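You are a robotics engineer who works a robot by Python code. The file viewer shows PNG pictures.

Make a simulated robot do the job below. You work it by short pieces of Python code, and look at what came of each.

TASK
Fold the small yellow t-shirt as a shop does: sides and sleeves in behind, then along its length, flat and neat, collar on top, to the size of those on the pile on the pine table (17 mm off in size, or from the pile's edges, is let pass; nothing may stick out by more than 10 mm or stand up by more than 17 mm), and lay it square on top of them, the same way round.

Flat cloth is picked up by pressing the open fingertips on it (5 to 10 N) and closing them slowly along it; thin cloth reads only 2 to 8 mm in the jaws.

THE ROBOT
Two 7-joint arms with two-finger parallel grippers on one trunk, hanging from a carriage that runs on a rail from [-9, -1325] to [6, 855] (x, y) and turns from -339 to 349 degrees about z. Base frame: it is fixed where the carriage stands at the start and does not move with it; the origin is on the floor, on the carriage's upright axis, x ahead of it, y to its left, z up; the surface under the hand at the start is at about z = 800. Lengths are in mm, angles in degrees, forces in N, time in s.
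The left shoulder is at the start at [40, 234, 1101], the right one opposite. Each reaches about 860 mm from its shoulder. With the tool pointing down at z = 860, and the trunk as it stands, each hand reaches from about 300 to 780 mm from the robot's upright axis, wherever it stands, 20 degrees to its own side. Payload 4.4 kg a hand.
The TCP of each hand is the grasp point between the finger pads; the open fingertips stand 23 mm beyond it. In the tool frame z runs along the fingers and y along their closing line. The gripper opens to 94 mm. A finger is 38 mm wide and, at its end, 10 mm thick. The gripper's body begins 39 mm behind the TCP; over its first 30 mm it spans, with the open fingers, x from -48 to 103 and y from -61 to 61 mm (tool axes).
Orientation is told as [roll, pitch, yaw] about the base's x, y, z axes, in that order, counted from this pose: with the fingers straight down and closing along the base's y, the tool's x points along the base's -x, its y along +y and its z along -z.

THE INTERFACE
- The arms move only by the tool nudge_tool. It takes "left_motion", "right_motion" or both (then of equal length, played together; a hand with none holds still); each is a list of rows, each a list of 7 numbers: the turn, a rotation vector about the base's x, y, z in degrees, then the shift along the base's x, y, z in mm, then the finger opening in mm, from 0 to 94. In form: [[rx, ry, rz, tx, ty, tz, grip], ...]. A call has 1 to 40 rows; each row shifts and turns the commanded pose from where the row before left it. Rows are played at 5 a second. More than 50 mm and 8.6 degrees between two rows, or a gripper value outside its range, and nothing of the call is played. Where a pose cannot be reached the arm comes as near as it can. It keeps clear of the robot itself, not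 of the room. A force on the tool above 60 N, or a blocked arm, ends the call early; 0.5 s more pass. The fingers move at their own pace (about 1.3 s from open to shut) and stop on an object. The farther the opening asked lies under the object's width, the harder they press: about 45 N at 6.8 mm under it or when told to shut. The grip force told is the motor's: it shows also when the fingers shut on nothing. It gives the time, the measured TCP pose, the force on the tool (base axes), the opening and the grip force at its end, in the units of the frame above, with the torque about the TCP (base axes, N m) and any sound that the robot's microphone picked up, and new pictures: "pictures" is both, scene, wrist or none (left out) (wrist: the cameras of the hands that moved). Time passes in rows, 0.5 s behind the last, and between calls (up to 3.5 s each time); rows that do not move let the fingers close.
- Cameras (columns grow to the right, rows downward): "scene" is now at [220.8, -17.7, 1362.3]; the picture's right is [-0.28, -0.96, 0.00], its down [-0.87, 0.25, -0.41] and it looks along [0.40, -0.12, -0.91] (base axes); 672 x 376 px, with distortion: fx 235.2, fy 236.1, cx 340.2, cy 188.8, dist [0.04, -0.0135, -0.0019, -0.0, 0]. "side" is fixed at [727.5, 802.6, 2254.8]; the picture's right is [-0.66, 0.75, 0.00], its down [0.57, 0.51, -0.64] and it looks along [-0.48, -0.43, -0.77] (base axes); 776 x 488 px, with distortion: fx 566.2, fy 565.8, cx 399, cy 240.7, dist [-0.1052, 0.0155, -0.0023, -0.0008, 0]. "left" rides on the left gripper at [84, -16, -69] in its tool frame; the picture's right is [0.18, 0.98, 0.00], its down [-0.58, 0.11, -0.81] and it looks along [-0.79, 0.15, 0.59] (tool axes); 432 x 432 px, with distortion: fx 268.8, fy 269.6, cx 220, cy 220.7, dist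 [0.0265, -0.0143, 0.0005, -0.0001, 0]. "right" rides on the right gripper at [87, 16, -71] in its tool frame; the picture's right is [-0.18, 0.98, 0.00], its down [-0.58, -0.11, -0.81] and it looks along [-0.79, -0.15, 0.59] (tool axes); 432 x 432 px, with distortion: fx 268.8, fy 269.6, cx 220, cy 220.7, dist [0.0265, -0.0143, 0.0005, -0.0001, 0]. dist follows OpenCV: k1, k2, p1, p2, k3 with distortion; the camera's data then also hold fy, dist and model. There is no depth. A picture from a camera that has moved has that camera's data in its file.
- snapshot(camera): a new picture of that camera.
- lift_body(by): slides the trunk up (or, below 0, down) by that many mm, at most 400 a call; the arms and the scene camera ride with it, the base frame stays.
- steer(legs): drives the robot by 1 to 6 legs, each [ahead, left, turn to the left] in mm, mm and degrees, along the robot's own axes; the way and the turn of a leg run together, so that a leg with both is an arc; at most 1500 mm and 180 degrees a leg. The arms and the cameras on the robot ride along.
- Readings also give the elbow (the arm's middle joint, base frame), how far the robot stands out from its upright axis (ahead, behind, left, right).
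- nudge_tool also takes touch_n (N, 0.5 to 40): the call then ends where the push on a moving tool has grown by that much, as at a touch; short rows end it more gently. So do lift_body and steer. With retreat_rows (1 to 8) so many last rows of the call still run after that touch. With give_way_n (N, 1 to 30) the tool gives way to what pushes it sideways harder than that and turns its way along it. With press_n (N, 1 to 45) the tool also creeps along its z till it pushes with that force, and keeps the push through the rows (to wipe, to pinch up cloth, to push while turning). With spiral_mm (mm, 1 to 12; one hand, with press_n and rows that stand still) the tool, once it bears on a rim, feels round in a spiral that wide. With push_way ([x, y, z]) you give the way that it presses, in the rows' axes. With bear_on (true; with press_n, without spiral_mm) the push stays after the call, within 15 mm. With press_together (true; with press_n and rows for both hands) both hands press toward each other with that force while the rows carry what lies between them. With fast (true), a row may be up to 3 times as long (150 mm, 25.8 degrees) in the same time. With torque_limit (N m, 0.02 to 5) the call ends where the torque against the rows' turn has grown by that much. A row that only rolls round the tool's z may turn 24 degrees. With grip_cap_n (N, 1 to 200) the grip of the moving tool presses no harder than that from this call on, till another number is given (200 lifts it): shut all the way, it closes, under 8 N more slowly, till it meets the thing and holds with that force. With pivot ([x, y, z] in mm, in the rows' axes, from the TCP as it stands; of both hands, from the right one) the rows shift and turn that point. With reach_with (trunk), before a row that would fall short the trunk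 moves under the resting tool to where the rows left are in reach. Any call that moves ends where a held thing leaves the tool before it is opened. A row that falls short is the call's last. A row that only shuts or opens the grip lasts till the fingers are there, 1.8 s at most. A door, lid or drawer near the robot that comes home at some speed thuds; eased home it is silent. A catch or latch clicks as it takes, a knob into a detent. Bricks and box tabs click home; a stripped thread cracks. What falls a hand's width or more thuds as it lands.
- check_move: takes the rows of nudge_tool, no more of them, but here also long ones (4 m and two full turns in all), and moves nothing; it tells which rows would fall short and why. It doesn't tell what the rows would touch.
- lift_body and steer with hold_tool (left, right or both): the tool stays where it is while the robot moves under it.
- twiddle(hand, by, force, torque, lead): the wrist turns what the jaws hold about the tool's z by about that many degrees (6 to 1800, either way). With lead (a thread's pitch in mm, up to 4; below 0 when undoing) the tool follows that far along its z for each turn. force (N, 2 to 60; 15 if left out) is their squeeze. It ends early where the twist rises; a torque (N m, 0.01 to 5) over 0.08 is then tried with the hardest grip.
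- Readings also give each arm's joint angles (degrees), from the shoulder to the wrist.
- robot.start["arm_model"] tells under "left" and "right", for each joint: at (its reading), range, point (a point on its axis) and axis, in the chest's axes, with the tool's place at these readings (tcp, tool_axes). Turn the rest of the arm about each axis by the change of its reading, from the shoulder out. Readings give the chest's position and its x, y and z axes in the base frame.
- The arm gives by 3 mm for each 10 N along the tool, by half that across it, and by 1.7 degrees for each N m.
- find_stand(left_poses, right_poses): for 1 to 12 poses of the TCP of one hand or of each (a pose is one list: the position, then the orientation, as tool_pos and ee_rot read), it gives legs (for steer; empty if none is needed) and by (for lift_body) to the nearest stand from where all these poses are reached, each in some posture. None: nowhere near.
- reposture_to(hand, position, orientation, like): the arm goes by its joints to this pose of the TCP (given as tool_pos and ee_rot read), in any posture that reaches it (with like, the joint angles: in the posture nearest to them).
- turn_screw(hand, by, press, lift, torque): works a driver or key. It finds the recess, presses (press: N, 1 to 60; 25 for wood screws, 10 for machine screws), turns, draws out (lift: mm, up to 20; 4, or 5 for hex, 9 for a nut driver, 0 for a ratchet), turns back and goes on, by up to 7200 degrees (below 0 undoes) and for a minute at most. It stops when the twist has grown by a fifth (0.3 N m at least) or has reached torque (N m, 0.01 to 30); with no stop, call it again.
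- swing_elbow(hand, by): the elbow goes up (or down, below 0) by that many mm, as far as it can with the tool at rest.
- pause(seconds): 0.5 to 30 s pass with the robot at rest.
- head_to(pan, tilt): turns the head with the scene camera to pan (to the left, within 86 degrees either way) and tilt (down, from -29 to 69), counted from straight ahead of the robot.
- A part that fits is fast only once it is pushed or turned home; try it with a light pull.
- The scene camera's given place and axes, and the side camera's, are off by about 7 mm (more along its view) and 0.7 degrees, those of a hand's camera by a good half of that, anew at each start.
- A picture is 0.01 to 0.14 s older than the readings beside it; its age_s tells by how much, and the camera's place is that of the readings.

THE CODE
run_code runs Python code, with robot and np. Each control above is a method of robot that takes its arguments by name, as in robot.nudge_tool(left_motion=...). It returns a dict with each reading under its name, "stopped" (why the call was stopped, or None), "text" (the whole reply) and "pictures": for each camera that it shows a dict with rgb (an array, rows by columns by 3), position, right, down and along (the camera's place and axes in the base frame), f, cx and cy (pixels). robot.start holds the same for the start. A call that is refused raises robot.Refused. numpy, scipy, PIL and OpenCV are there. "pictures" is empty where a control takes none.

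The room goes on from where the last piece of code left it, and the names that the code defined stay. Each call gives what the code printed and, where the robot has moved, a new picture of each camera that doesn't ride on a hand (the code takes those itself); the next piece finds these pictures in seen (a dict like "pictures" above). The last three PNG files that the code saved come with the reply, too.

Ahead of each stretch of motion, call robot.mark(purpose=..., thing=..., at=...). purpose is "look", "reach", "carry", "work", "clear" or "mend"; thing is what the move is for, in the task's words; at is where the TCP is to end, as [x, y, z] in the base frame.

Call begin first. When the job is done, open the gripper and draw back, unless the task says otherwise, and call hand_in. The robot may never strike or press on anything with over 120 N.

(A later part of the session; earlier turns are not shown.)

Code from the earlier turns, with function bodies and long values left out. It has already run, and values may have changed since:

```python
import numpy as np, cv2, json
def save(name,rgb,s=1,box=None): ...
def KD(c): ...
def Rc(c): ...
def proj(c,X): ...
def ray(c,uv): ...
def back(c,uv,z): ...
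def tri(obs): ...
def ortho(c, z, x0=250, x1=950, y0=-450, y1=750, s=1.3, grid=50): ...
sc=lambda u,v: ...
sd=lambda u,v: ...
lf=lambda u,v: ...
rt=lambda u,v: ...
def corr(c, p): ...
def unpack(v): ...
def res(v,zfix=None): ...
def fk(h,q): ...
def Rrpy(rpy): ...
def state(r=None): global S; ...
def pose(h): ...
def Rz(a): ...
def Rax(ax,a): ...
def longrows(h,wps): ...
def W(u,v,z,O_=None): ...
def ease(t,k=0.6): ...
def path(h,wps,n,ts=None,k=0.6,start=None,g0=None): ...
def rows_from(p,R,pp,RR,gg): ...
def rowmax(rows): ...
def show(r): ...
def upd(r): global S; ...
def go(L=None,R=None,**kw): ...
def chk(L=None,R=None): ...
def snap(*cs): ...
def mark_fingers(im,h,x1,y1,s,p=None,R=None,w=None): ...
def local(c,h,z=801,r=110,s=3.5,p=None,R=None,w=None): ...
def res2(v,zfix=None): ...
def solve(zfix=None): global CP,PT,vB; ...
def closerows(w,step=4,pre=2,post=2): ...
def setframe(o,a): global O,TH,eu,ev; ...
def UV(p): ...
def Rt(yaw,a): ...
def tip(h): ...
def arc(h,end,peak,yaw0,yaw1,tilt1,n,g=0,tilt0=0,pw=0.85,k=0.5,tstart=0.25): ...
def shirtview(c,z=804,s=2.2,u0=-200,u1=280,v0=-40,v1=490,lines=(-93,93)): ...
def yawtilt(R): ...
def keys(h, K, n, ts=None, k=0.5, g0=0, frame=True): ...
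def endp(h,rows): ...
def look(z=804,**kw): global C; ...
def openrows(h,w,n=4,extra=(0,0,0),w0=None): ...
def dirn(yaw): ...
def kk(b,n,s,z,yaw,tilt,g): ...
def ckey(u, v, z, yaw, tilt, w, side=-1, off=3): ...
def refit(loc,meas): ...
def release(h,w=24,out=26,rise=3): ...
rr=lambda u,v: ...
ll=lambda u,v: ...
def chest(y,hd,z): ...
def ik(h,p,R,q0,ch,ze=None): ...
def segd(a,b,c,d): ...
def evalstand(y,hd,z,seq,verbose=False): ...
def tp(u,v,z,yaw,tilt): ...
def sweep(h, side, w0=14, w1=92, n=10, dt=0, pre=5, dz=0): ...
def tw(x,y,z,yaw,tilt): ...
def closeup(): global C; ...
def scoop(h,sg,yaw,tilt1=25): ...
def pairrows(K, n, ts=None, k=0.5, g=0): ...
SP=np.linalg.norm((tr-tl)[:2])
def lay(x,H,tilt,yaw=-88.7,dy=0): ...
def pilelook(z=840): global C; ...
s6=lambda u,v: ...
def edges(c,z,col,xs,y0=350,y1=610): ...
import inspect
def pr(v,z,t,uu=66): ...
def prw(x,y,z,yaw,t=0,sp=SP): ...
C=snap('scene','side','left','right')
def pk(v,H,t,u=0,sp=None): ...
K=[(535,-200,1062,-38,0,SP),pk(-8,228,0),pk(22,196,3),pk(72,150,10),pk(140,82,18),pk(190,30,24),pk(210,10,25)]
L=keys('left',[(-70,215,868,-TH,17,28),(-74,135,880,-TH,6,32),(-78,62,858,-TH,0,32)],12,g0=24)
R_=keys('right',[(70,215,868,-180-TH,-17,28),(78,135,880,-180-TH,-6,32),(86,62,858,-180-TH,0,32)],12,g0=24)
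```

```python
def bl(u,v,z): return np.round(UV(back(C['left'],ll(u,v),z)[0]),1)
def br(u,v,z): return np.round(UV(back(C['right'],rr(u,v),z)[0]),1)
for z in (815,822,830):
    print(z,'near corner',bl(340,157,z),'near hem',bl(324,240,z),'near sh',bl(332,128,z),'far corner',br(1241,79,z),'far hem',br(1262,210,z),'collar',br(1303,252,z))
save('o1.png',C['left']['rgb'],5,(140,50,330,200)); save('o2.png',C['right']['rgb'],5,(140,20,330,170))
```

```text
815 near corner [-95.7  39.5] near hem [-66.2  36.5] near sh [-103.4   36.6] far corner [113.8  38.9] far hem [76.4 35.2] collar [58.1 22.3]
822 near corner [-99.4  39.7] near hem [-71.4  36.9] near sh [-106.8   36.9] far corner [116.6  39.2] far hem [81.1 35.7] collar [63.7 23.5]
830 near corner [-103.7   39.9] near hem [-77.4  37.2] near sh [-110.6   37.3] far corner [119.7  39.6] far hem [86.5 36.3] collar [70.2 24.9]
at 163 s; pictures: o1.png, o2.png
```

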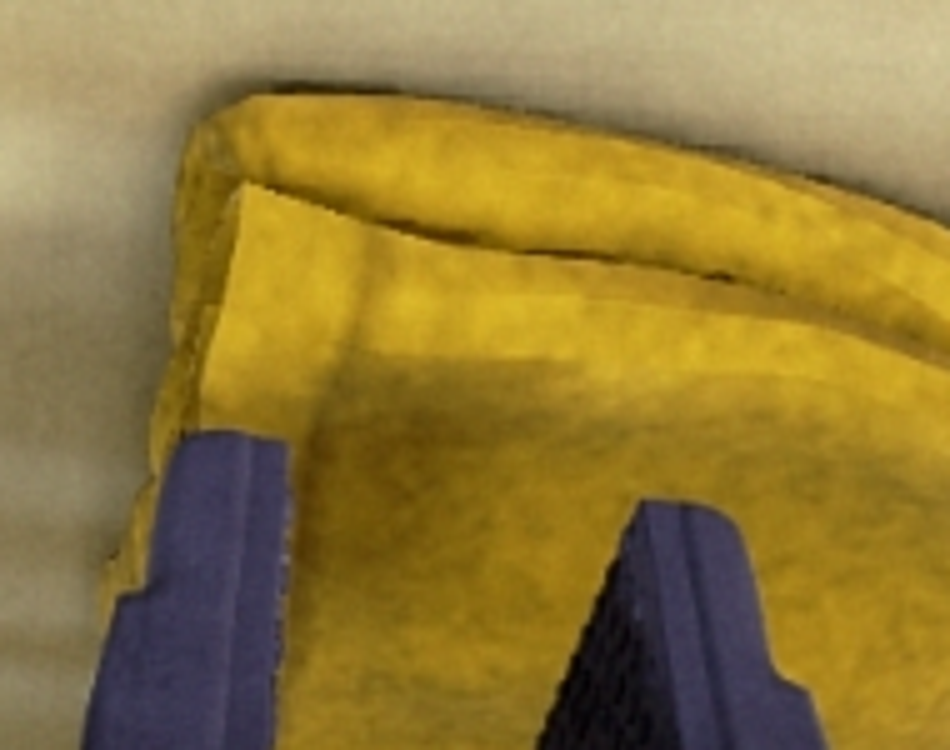

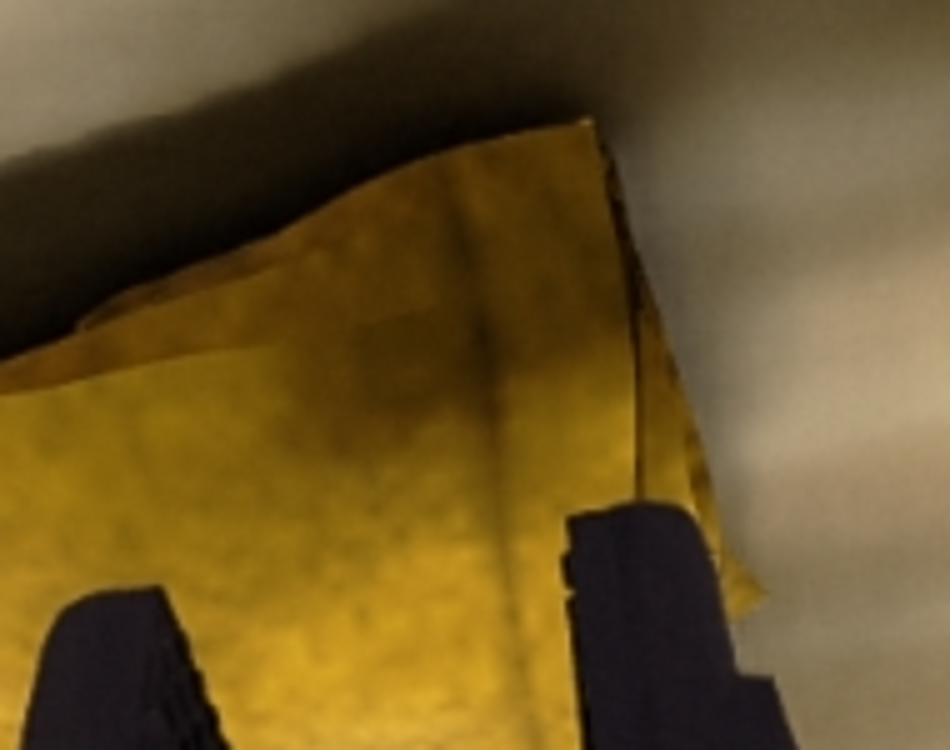

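```python
robot.mark(purpose="reach",thing="hem of the yellow t-shirt",at=[float(x) for x in W(-76,60,833)])
L=keys('left',[(-76,60,816,-TH,0,32)],5,g0=32); R_=keys('right',[(90,60,816,-180-TH,0,32)],5,g0=32)
r=go(L,R_)
c=closerows(32,pre=6); r=go(c,c,press_n=6)
closeup()
```

```text
stopped: None t 164.6
left [404.2, -178.4, 839.1] [0.0, 0.0, -5.0] F [1.4, -0.8, 0.6] w 30.7 gf 0.1 q [85.8, -1.0, -102.0, 95.2, 84.7, -78.5, 91.8] elb [411.0, 142.0, 1069.0]
right [570.4, -192.6, 839.2] [-0.2, 0.0, 175.1] F [0.3, 0.4, 0.9] w 31.6 gf 0.1 q [86.4, 29.7, -101.0, 88.0, -92.7, 76.9, 64.0] elb [381.0, -450.0, 1075.0]
chest [-0.2, -58.2, 1102.8] [2.4, -57.2, 0.1]
stopped: None t 169.8
left [405.0, -178.5, 831.7] [0.1, -0.3, -4.7] F [1.2, -1.6, 5.2] w 2.2 gf 44.7 q [85.1, -1.1, -102.6, 94.9, 83.7, -78.1, 92.3] elb [411.0, 141.0, 1064.0]
right [570.8, -192.7, 832.2] [-0.1, 0.4, 175.1] F [0.5, 0.7, 6.3] w 2.2 gf 45.3 q [85.7, 29.7, -101.2, 88.0, -93.6, 76.3, 64.4] elb [381.0, -449.0, 1071.0]
chest [0.4, -58.2, 1102.8] [2.4, -57.2, 0.1]
left [-75.41504021  61.28680118] 808.7022701437089
right [91.03577191 61.59092223] 809.2025153383336
at 170 s; pictures: scene, side, lr.png
```

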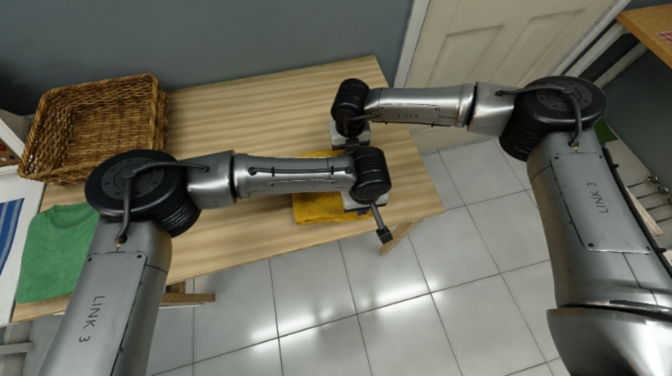

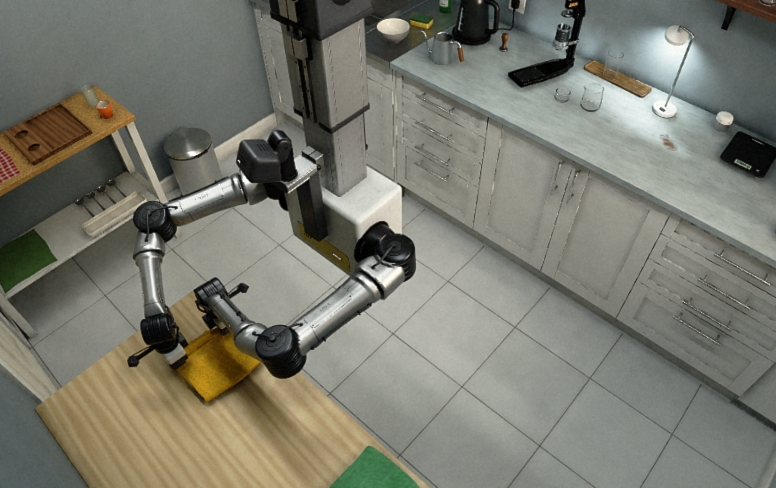

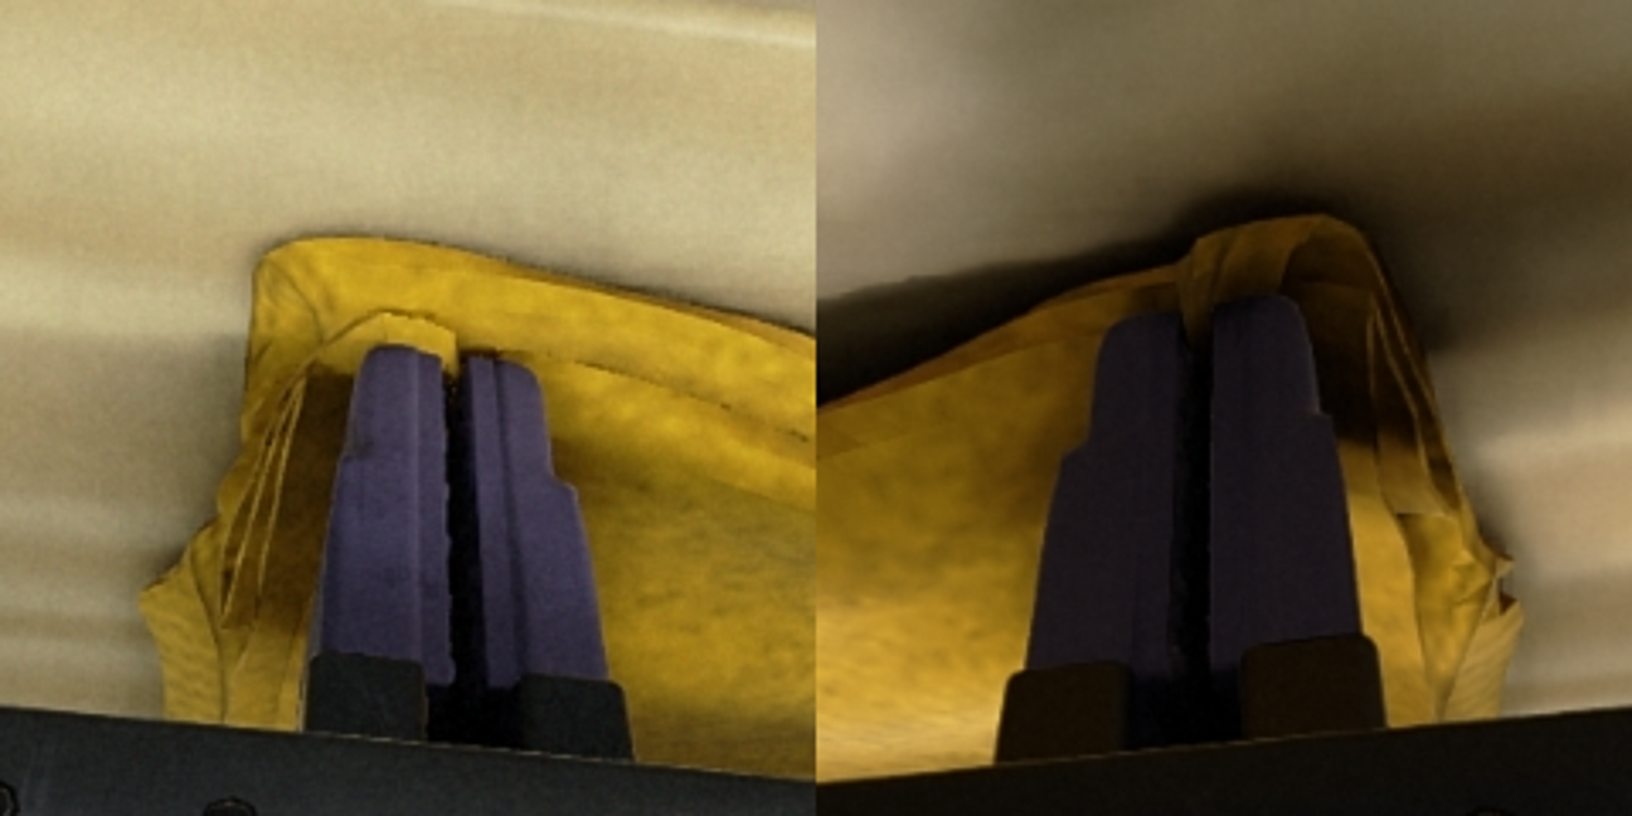

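```python
robot.mark(purpose="mend",thing="hem of the yellow t-shirt: unfold it",at=[float(x) for x in W(-76,135,910)])
L=keys('left',[(-76,72,840,-TH,0,0),(-76,135,890,-TH,6,0)],9); R_=keys('right',[(90,72,840,-180-TH,0,0),(90,135,890,-180-TH,-6,0)],9)
chk(L,R_); r=go(L,R_)
look(z=806,u0=-200,u1=200,v0=-80,v1=320,s=2.5)
```

```text
L (np.float64(1.7), np.float64(21.7))
R (np.float64(1.7), np.float64(21.7))
every row is in reach
stopped: None t 172.2
left [410.8, -101.6, 910.5] [-6.0, 0.3, -5.2] F [0.2, -0.8, 0.3] w 2.2 gf 45.5 q [90.9, 14.3, -95.9, 109.3, 89.3, -78.4, 89.5] elb [409.0, 241.0, 1104.0]
right [575.5, -116.3, 910.2] [5.8, -0.5, 174.9] F [0.9, -0.4, -0.8] w 2.2 gf 44.9 q [92.5, 17.8, -98.9, 81.6, -88.1, 87.9, 68.9] elb [407.0, -376.0, 1113.0]
chest [-0.3, -58.4, 1101.5] [2.4, -57.2, 0.1]
at 173 s; pictures: scene, side, lr.png, o1.png, o2.png
```

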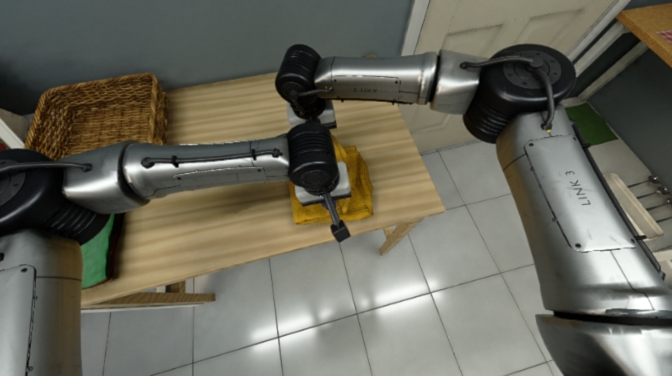

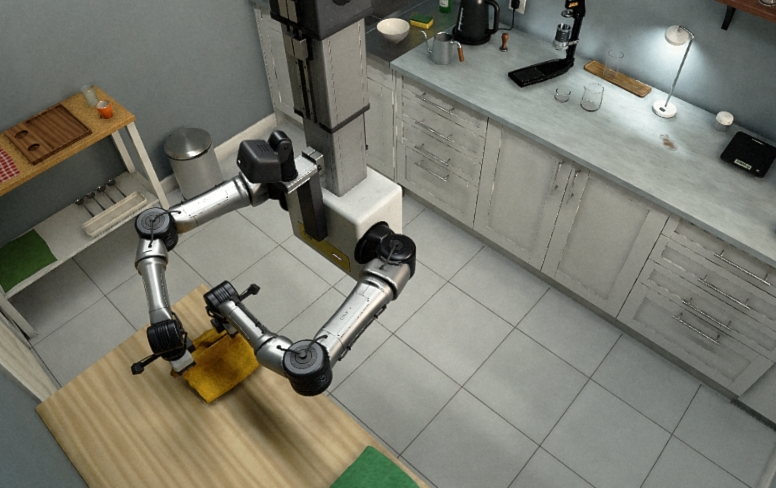

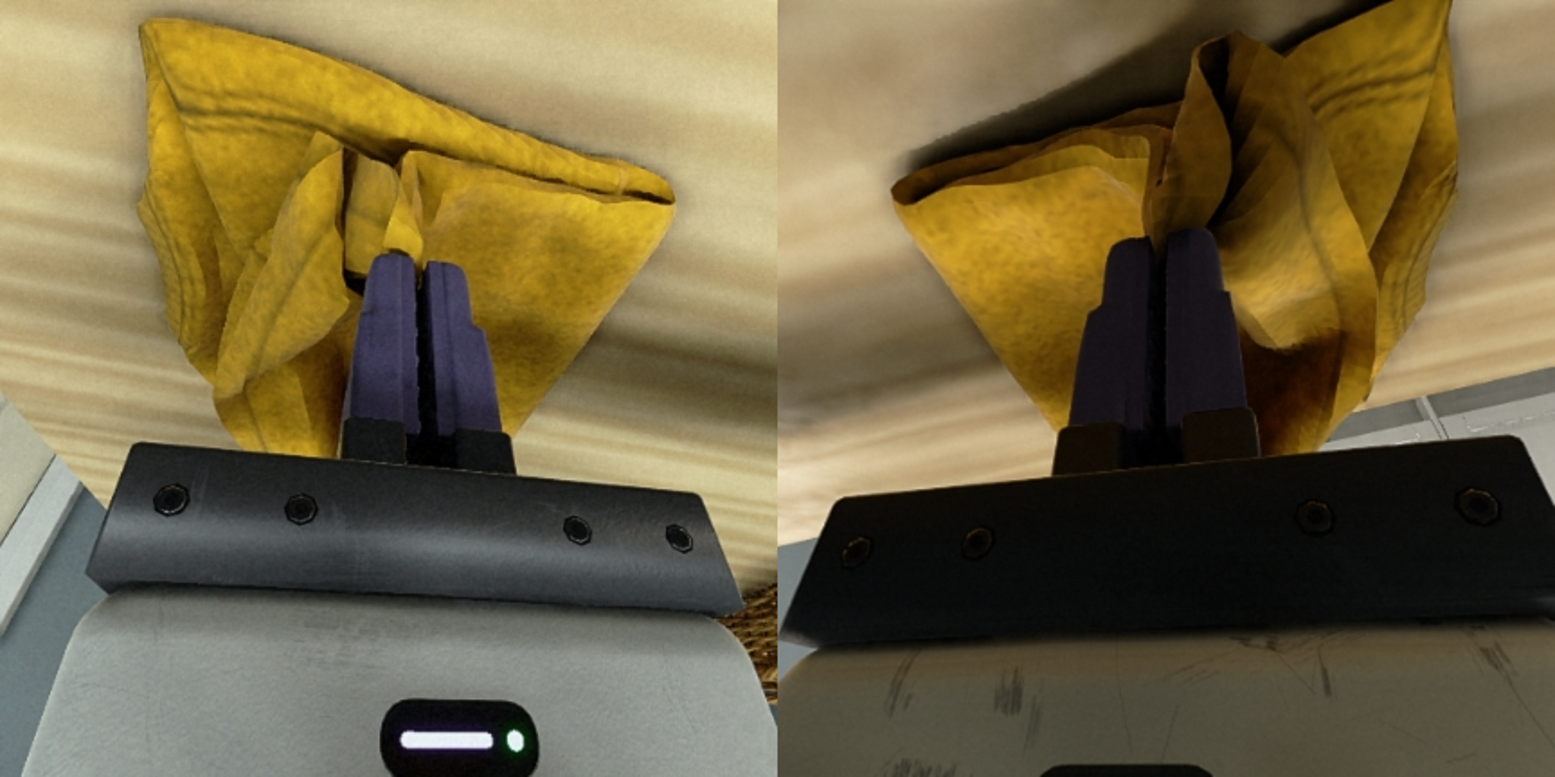

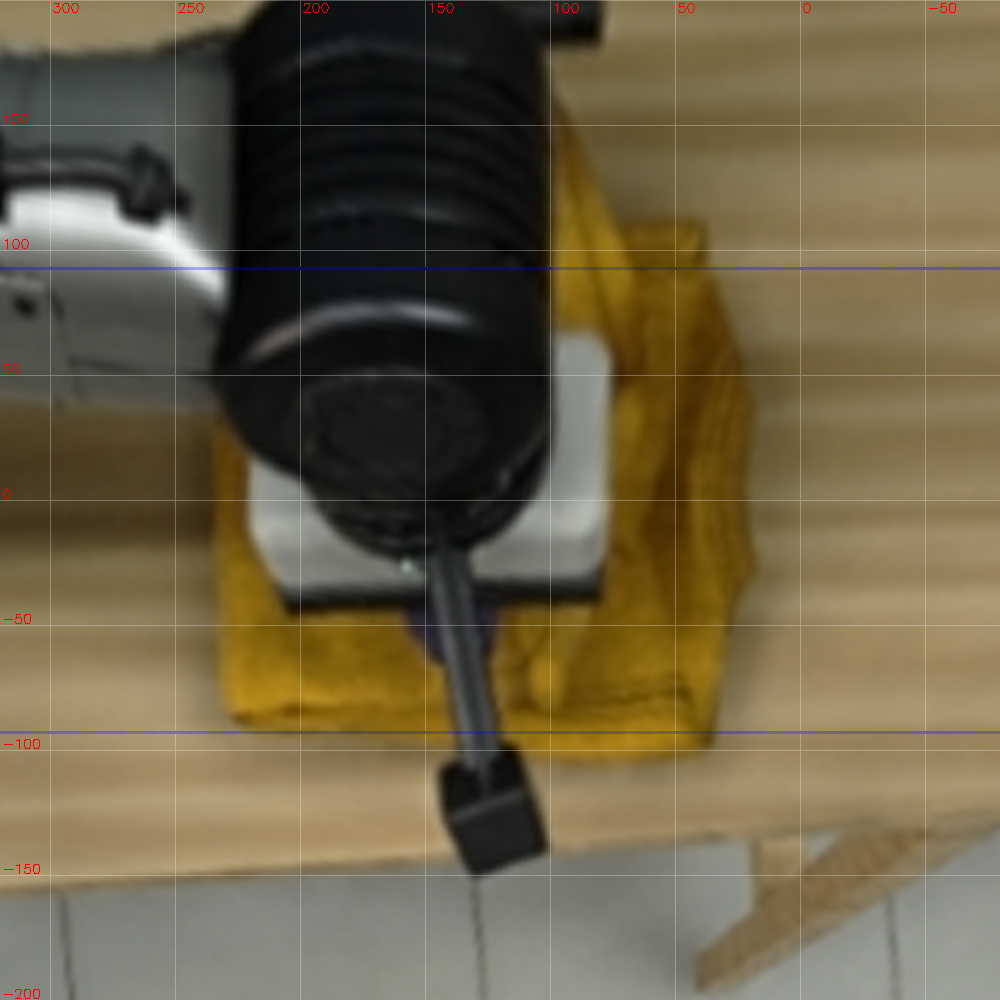

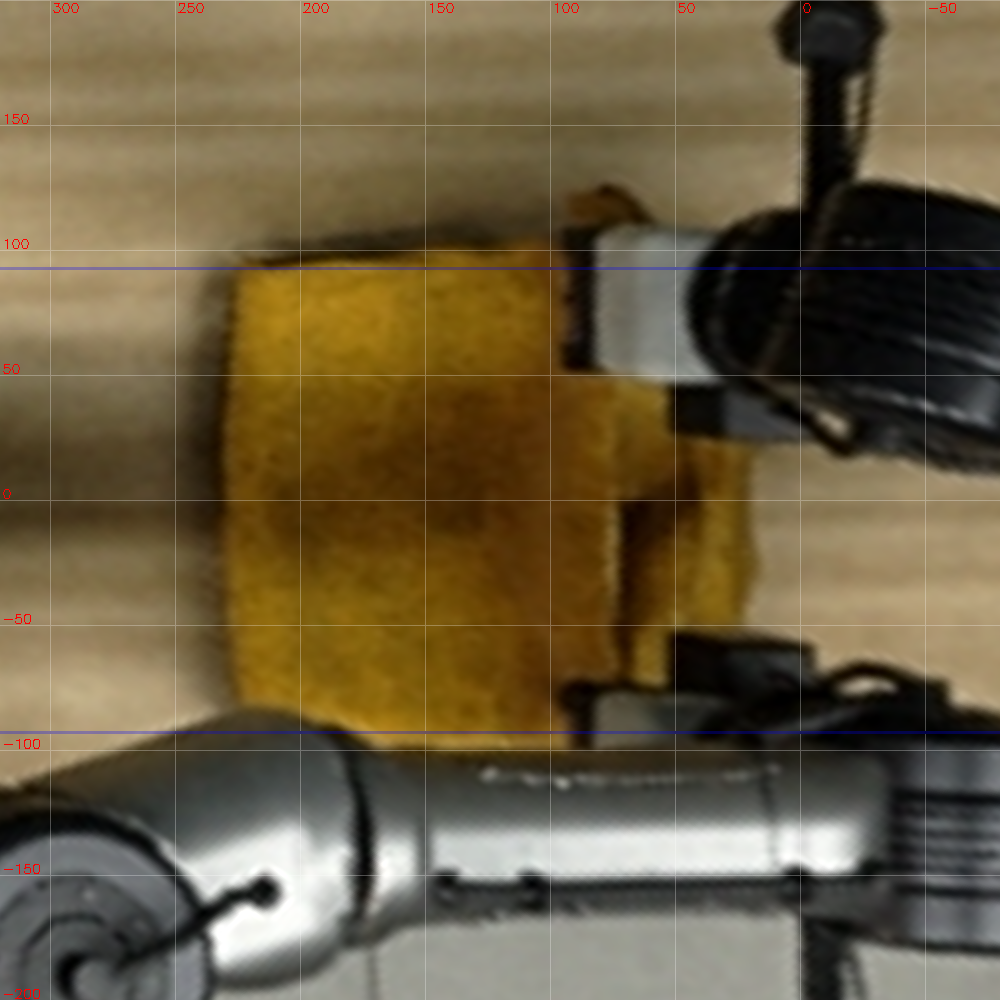

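```python
robot.mark(purpose="mend",thing="hem of the yellow t-shirt: unfold it",at=[float(x) for x in W(-76,412,833)])
r=robot.steer(legs=[[0,140,0]]); upd(r); show(r)
print(UV(tip('left')),UV(tip('right')))
look(z=806,u0=-200,u1=200,v0=-20,v1=460,s=2.2)
```

```text
stopped: None t 174.5
left [411.7, 39.0, 910.3] [-6.3, 0.3, -5.2] F [1.5, -0.9, -0.1] w 2.2 gf 44.6 q [90.8, 14.4, -95.9, 109.4, 89.3, -78.2, 89.5] elb [410.0, 382.0, 1104.0]
right [576.8, 24.0, 910.3] [5.8, -0.5, 174.9] F [0.1, -0.1, 1.1] w 2.2 gf 44.7 q [92.5, 17.8, -98.9, 81.6, -88.1, 87.9, 68.8] elb [408.0, -235.0, 1113.0]
chest [0.7, 82.1, 1101.6] [-0.3, 82.5, 0.3]
[-87.93986452 274.87887979] [ 77.76398629 274.52488562]
at 175 s; pictures: scene, side, lr.png, o1.png, o2.png
```

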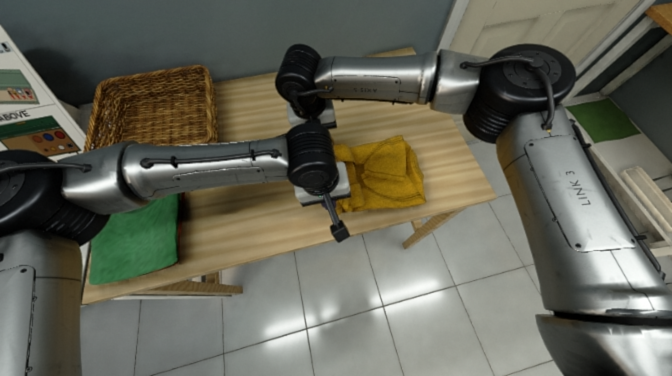

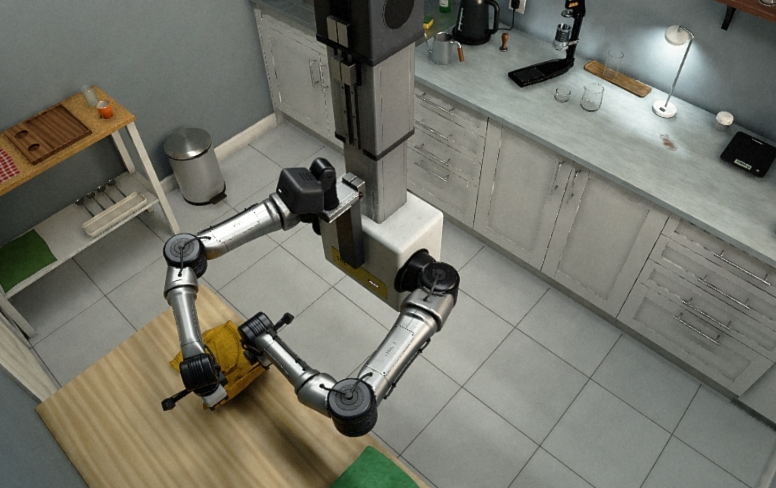

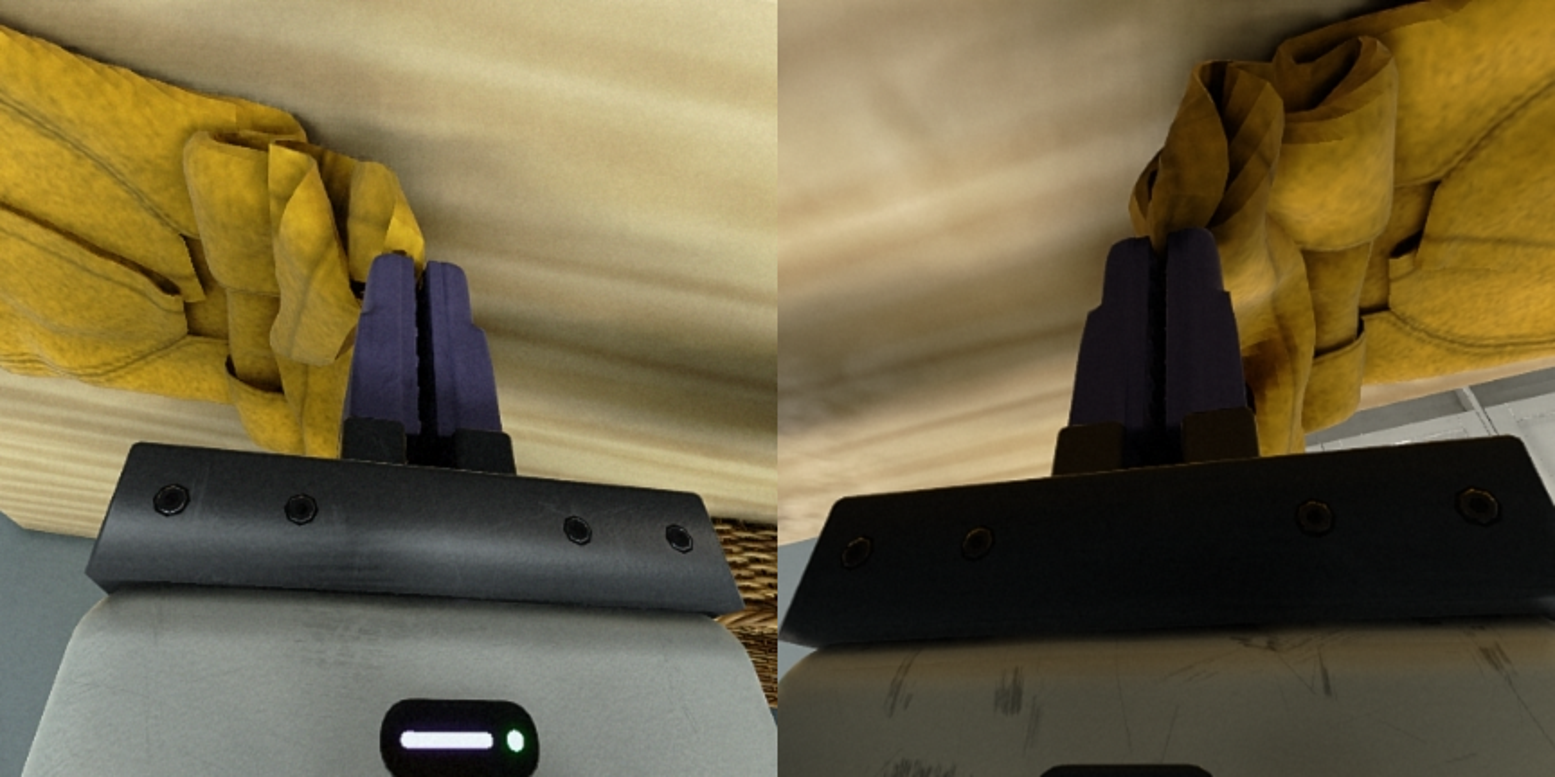

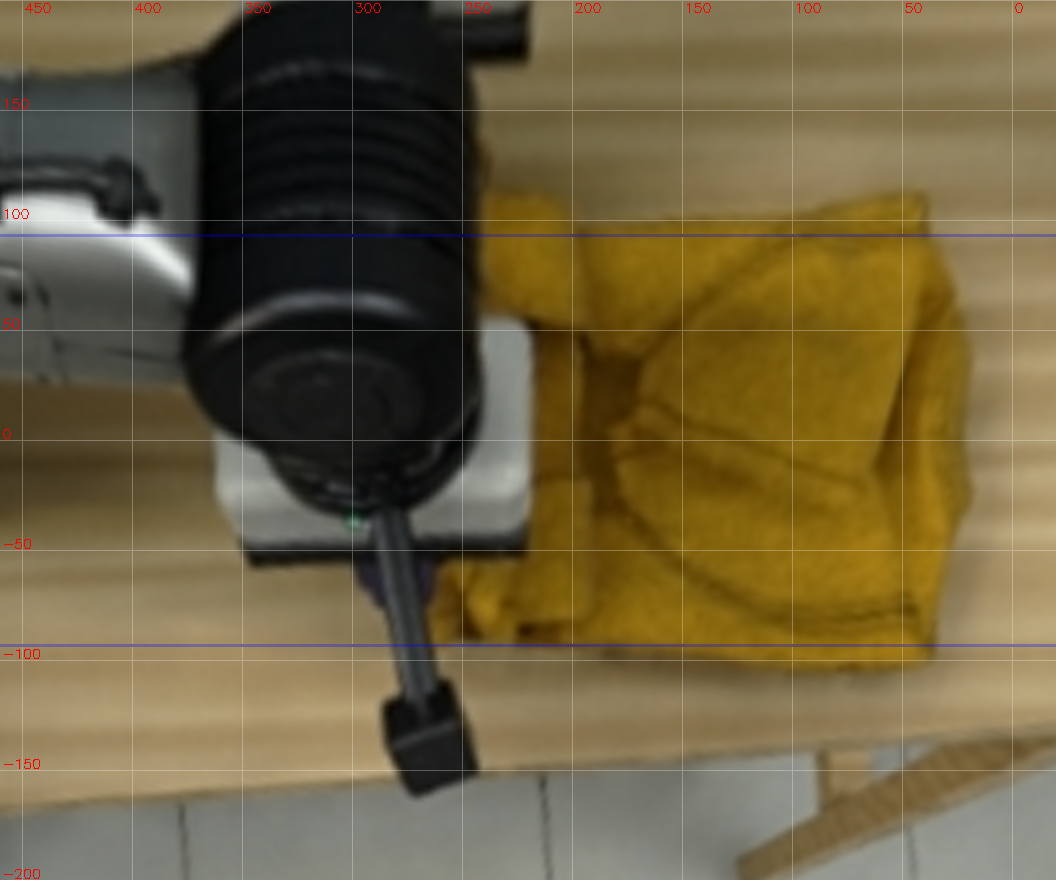

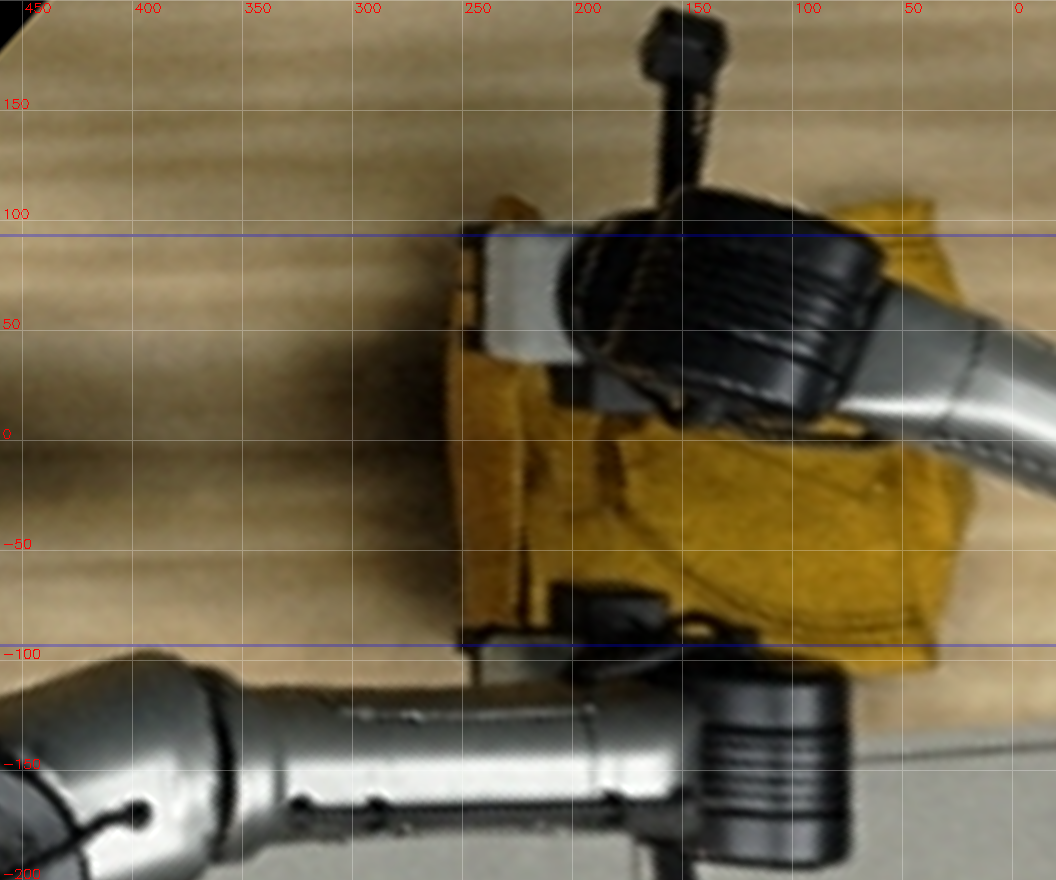

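```python
L=keys('left',[(-80,340,892,-TH,14,0),(-76,400,862,-TH,22,0),(-76,428,818,-TH,25,0)],15,k=0.4)
R_=keys('right',[(86,340,892,-180-TH,-14,0),(90,400,862,-180-TH,-22,0),(90,428,818,-180-TH,-25,0)],15,k=0.4)
chk(L,R_); r=go(L,R_)
look(z=806,u0=-200,u1=200,v0=-20,v1=500,s=2.2)
```

```text
L (np.float64(2.2), np.float64(19.0))
R (np.float64(2.2), np.float64(19.0))
right hand would fall short: row 14 (row 14: joint 2 at its end (1 is at the shoulder); short by 7.0 mm and 0.0 degrees; no clear posture reaches the last pose from here; it does with the tool turned by [30.0, -3.0, 0.0] degrees about the base axes; with reach_with the robot looks for a place from which the rows are in reach)
stopped: None t 178.1
left [437.5, 196.7, 845.5] [-24.8, 0.2, -5.1] F [0.2, -1.5, 0.9] w 2.2 gf 44.8 q [78.1, 45.1, -94.0, 116.8, 87.7, -60.2, 63.9] elb [318.0, 562.0, 1041.0]
right [601.9, 178.6, 851.7] [24.6, 0.2, 175.1] F [0.7, -1.6, 1.9] w 2.2 gf 45.4 q [79.8, -23.5, -90.2, 23.4, -112.5, 102.4, 51.9] elb [367.0, 28.0, 1043.0]
chest [0.9, 82.7, 1101.7] [-0.3, 82.8, 0.3]
at 178 s; pictures: scene, side, lr.png, o1.png, o2.png
```

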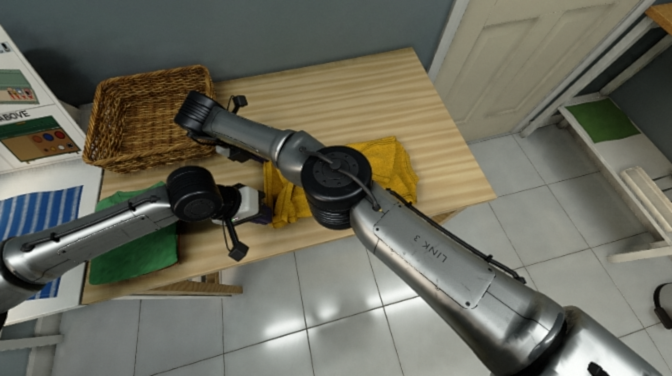

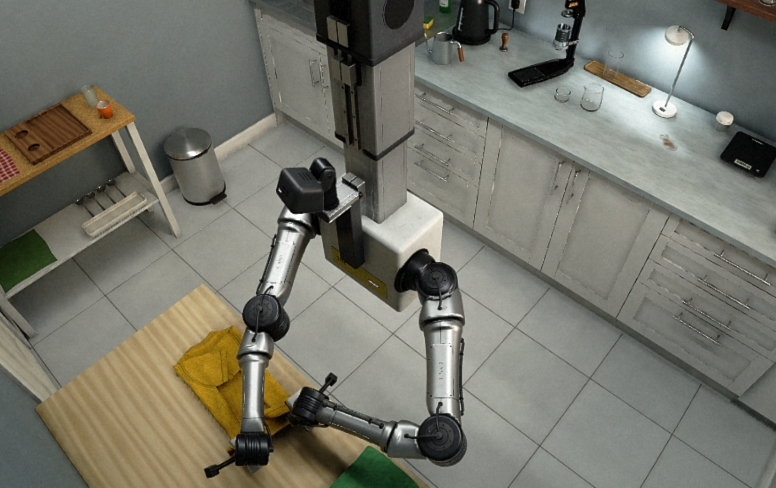

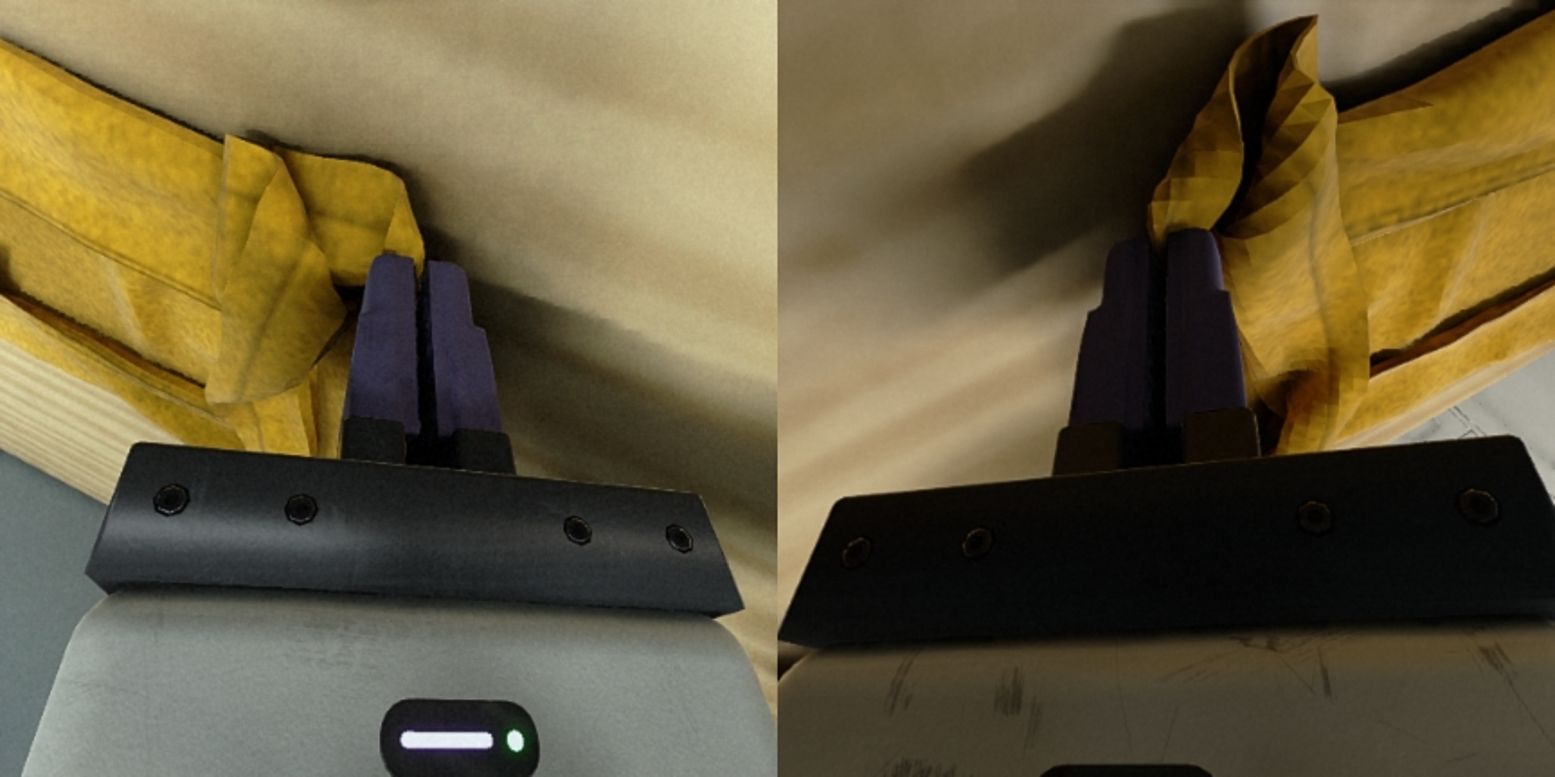

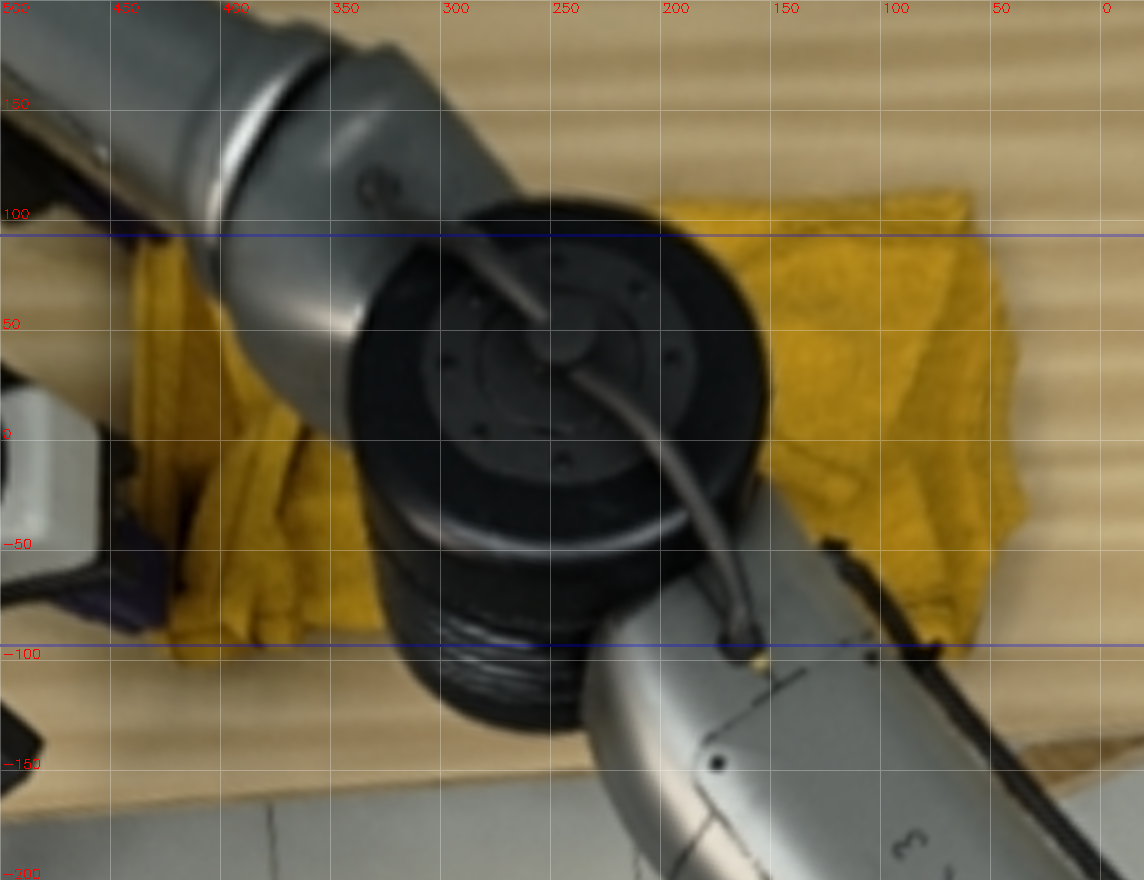

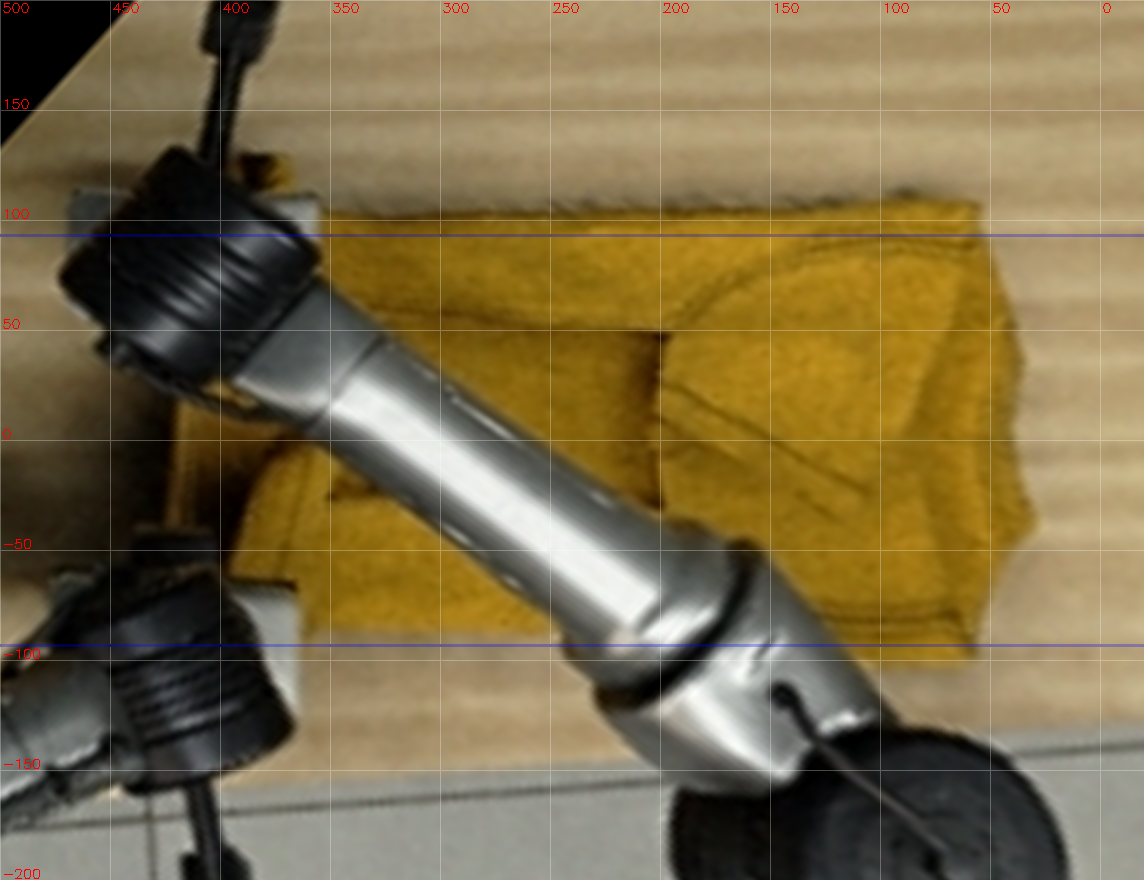

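```python
print(UV(tip('left')),tip('left')[2],UV(tip('right')),tip('right')[2])
robot.mark(purpose="clear",thing="hem of the yellow t-shirt",at=[float(x) for x in W(-70,420,900)])
L=keys('left',[(-76,432,819,-TH,17,14),(-76,438,820,-TH,10,28),(-74,438,846,-TH,4,30),(-66,410,878,-TH,0,30)],13,ts=[1,2,3,4.3],k=0.3)
R_=keys('right',[(90,430,821,-180-TH,-15,14),(90,438,821,-180-TH,-8,28),(90,438,846,-180-TH,-3,30),(90,410,878,-180-TH,0,30)],13,ts=[1,2,3,4.3],k=0.3)
t=robot.check_move(left_motion=L,right_motion=R_)['text']; print(t)
if 'every row is in reach' in t:
    r=go(L,R_)
    look(z=806,u0=-200,u1=200,v0=-20,v1=520,s=2.2)
```

```text
[-75.94371142 427.10360179] 824.6212451950372 [ 89.58764303 423.47382163] 830.7876968976005
every row is in reach
stopped: None t 181.2
left [444.7, 168.7, 901.5] [-0.1, -0.3, -4.9] F [0.3, 0.1, -0.2] w 28.2 gf 0.2 q [90.9, 31.1, -97.5, 114.7, 87.5, -83.2, 78.5] elb [375.0, 486.0, 1102.0]
right [599.8, 155.4, 901.2] [0.1, 0.0, 175.2] F [1.0, 0.1, -0.4] w 30.7 gf 0.1 q [79.8, -1.2, -78.1, 60.1, -104.9, 95.3, 64.7] elb [411.0, -111.0, 1042.0]
chest [0.9, 82.8, 1101.1] [-0.3, 82.8, 0.3]
at 181 s; pictures: scene, side, lr.png, o1.png, o2.png
```

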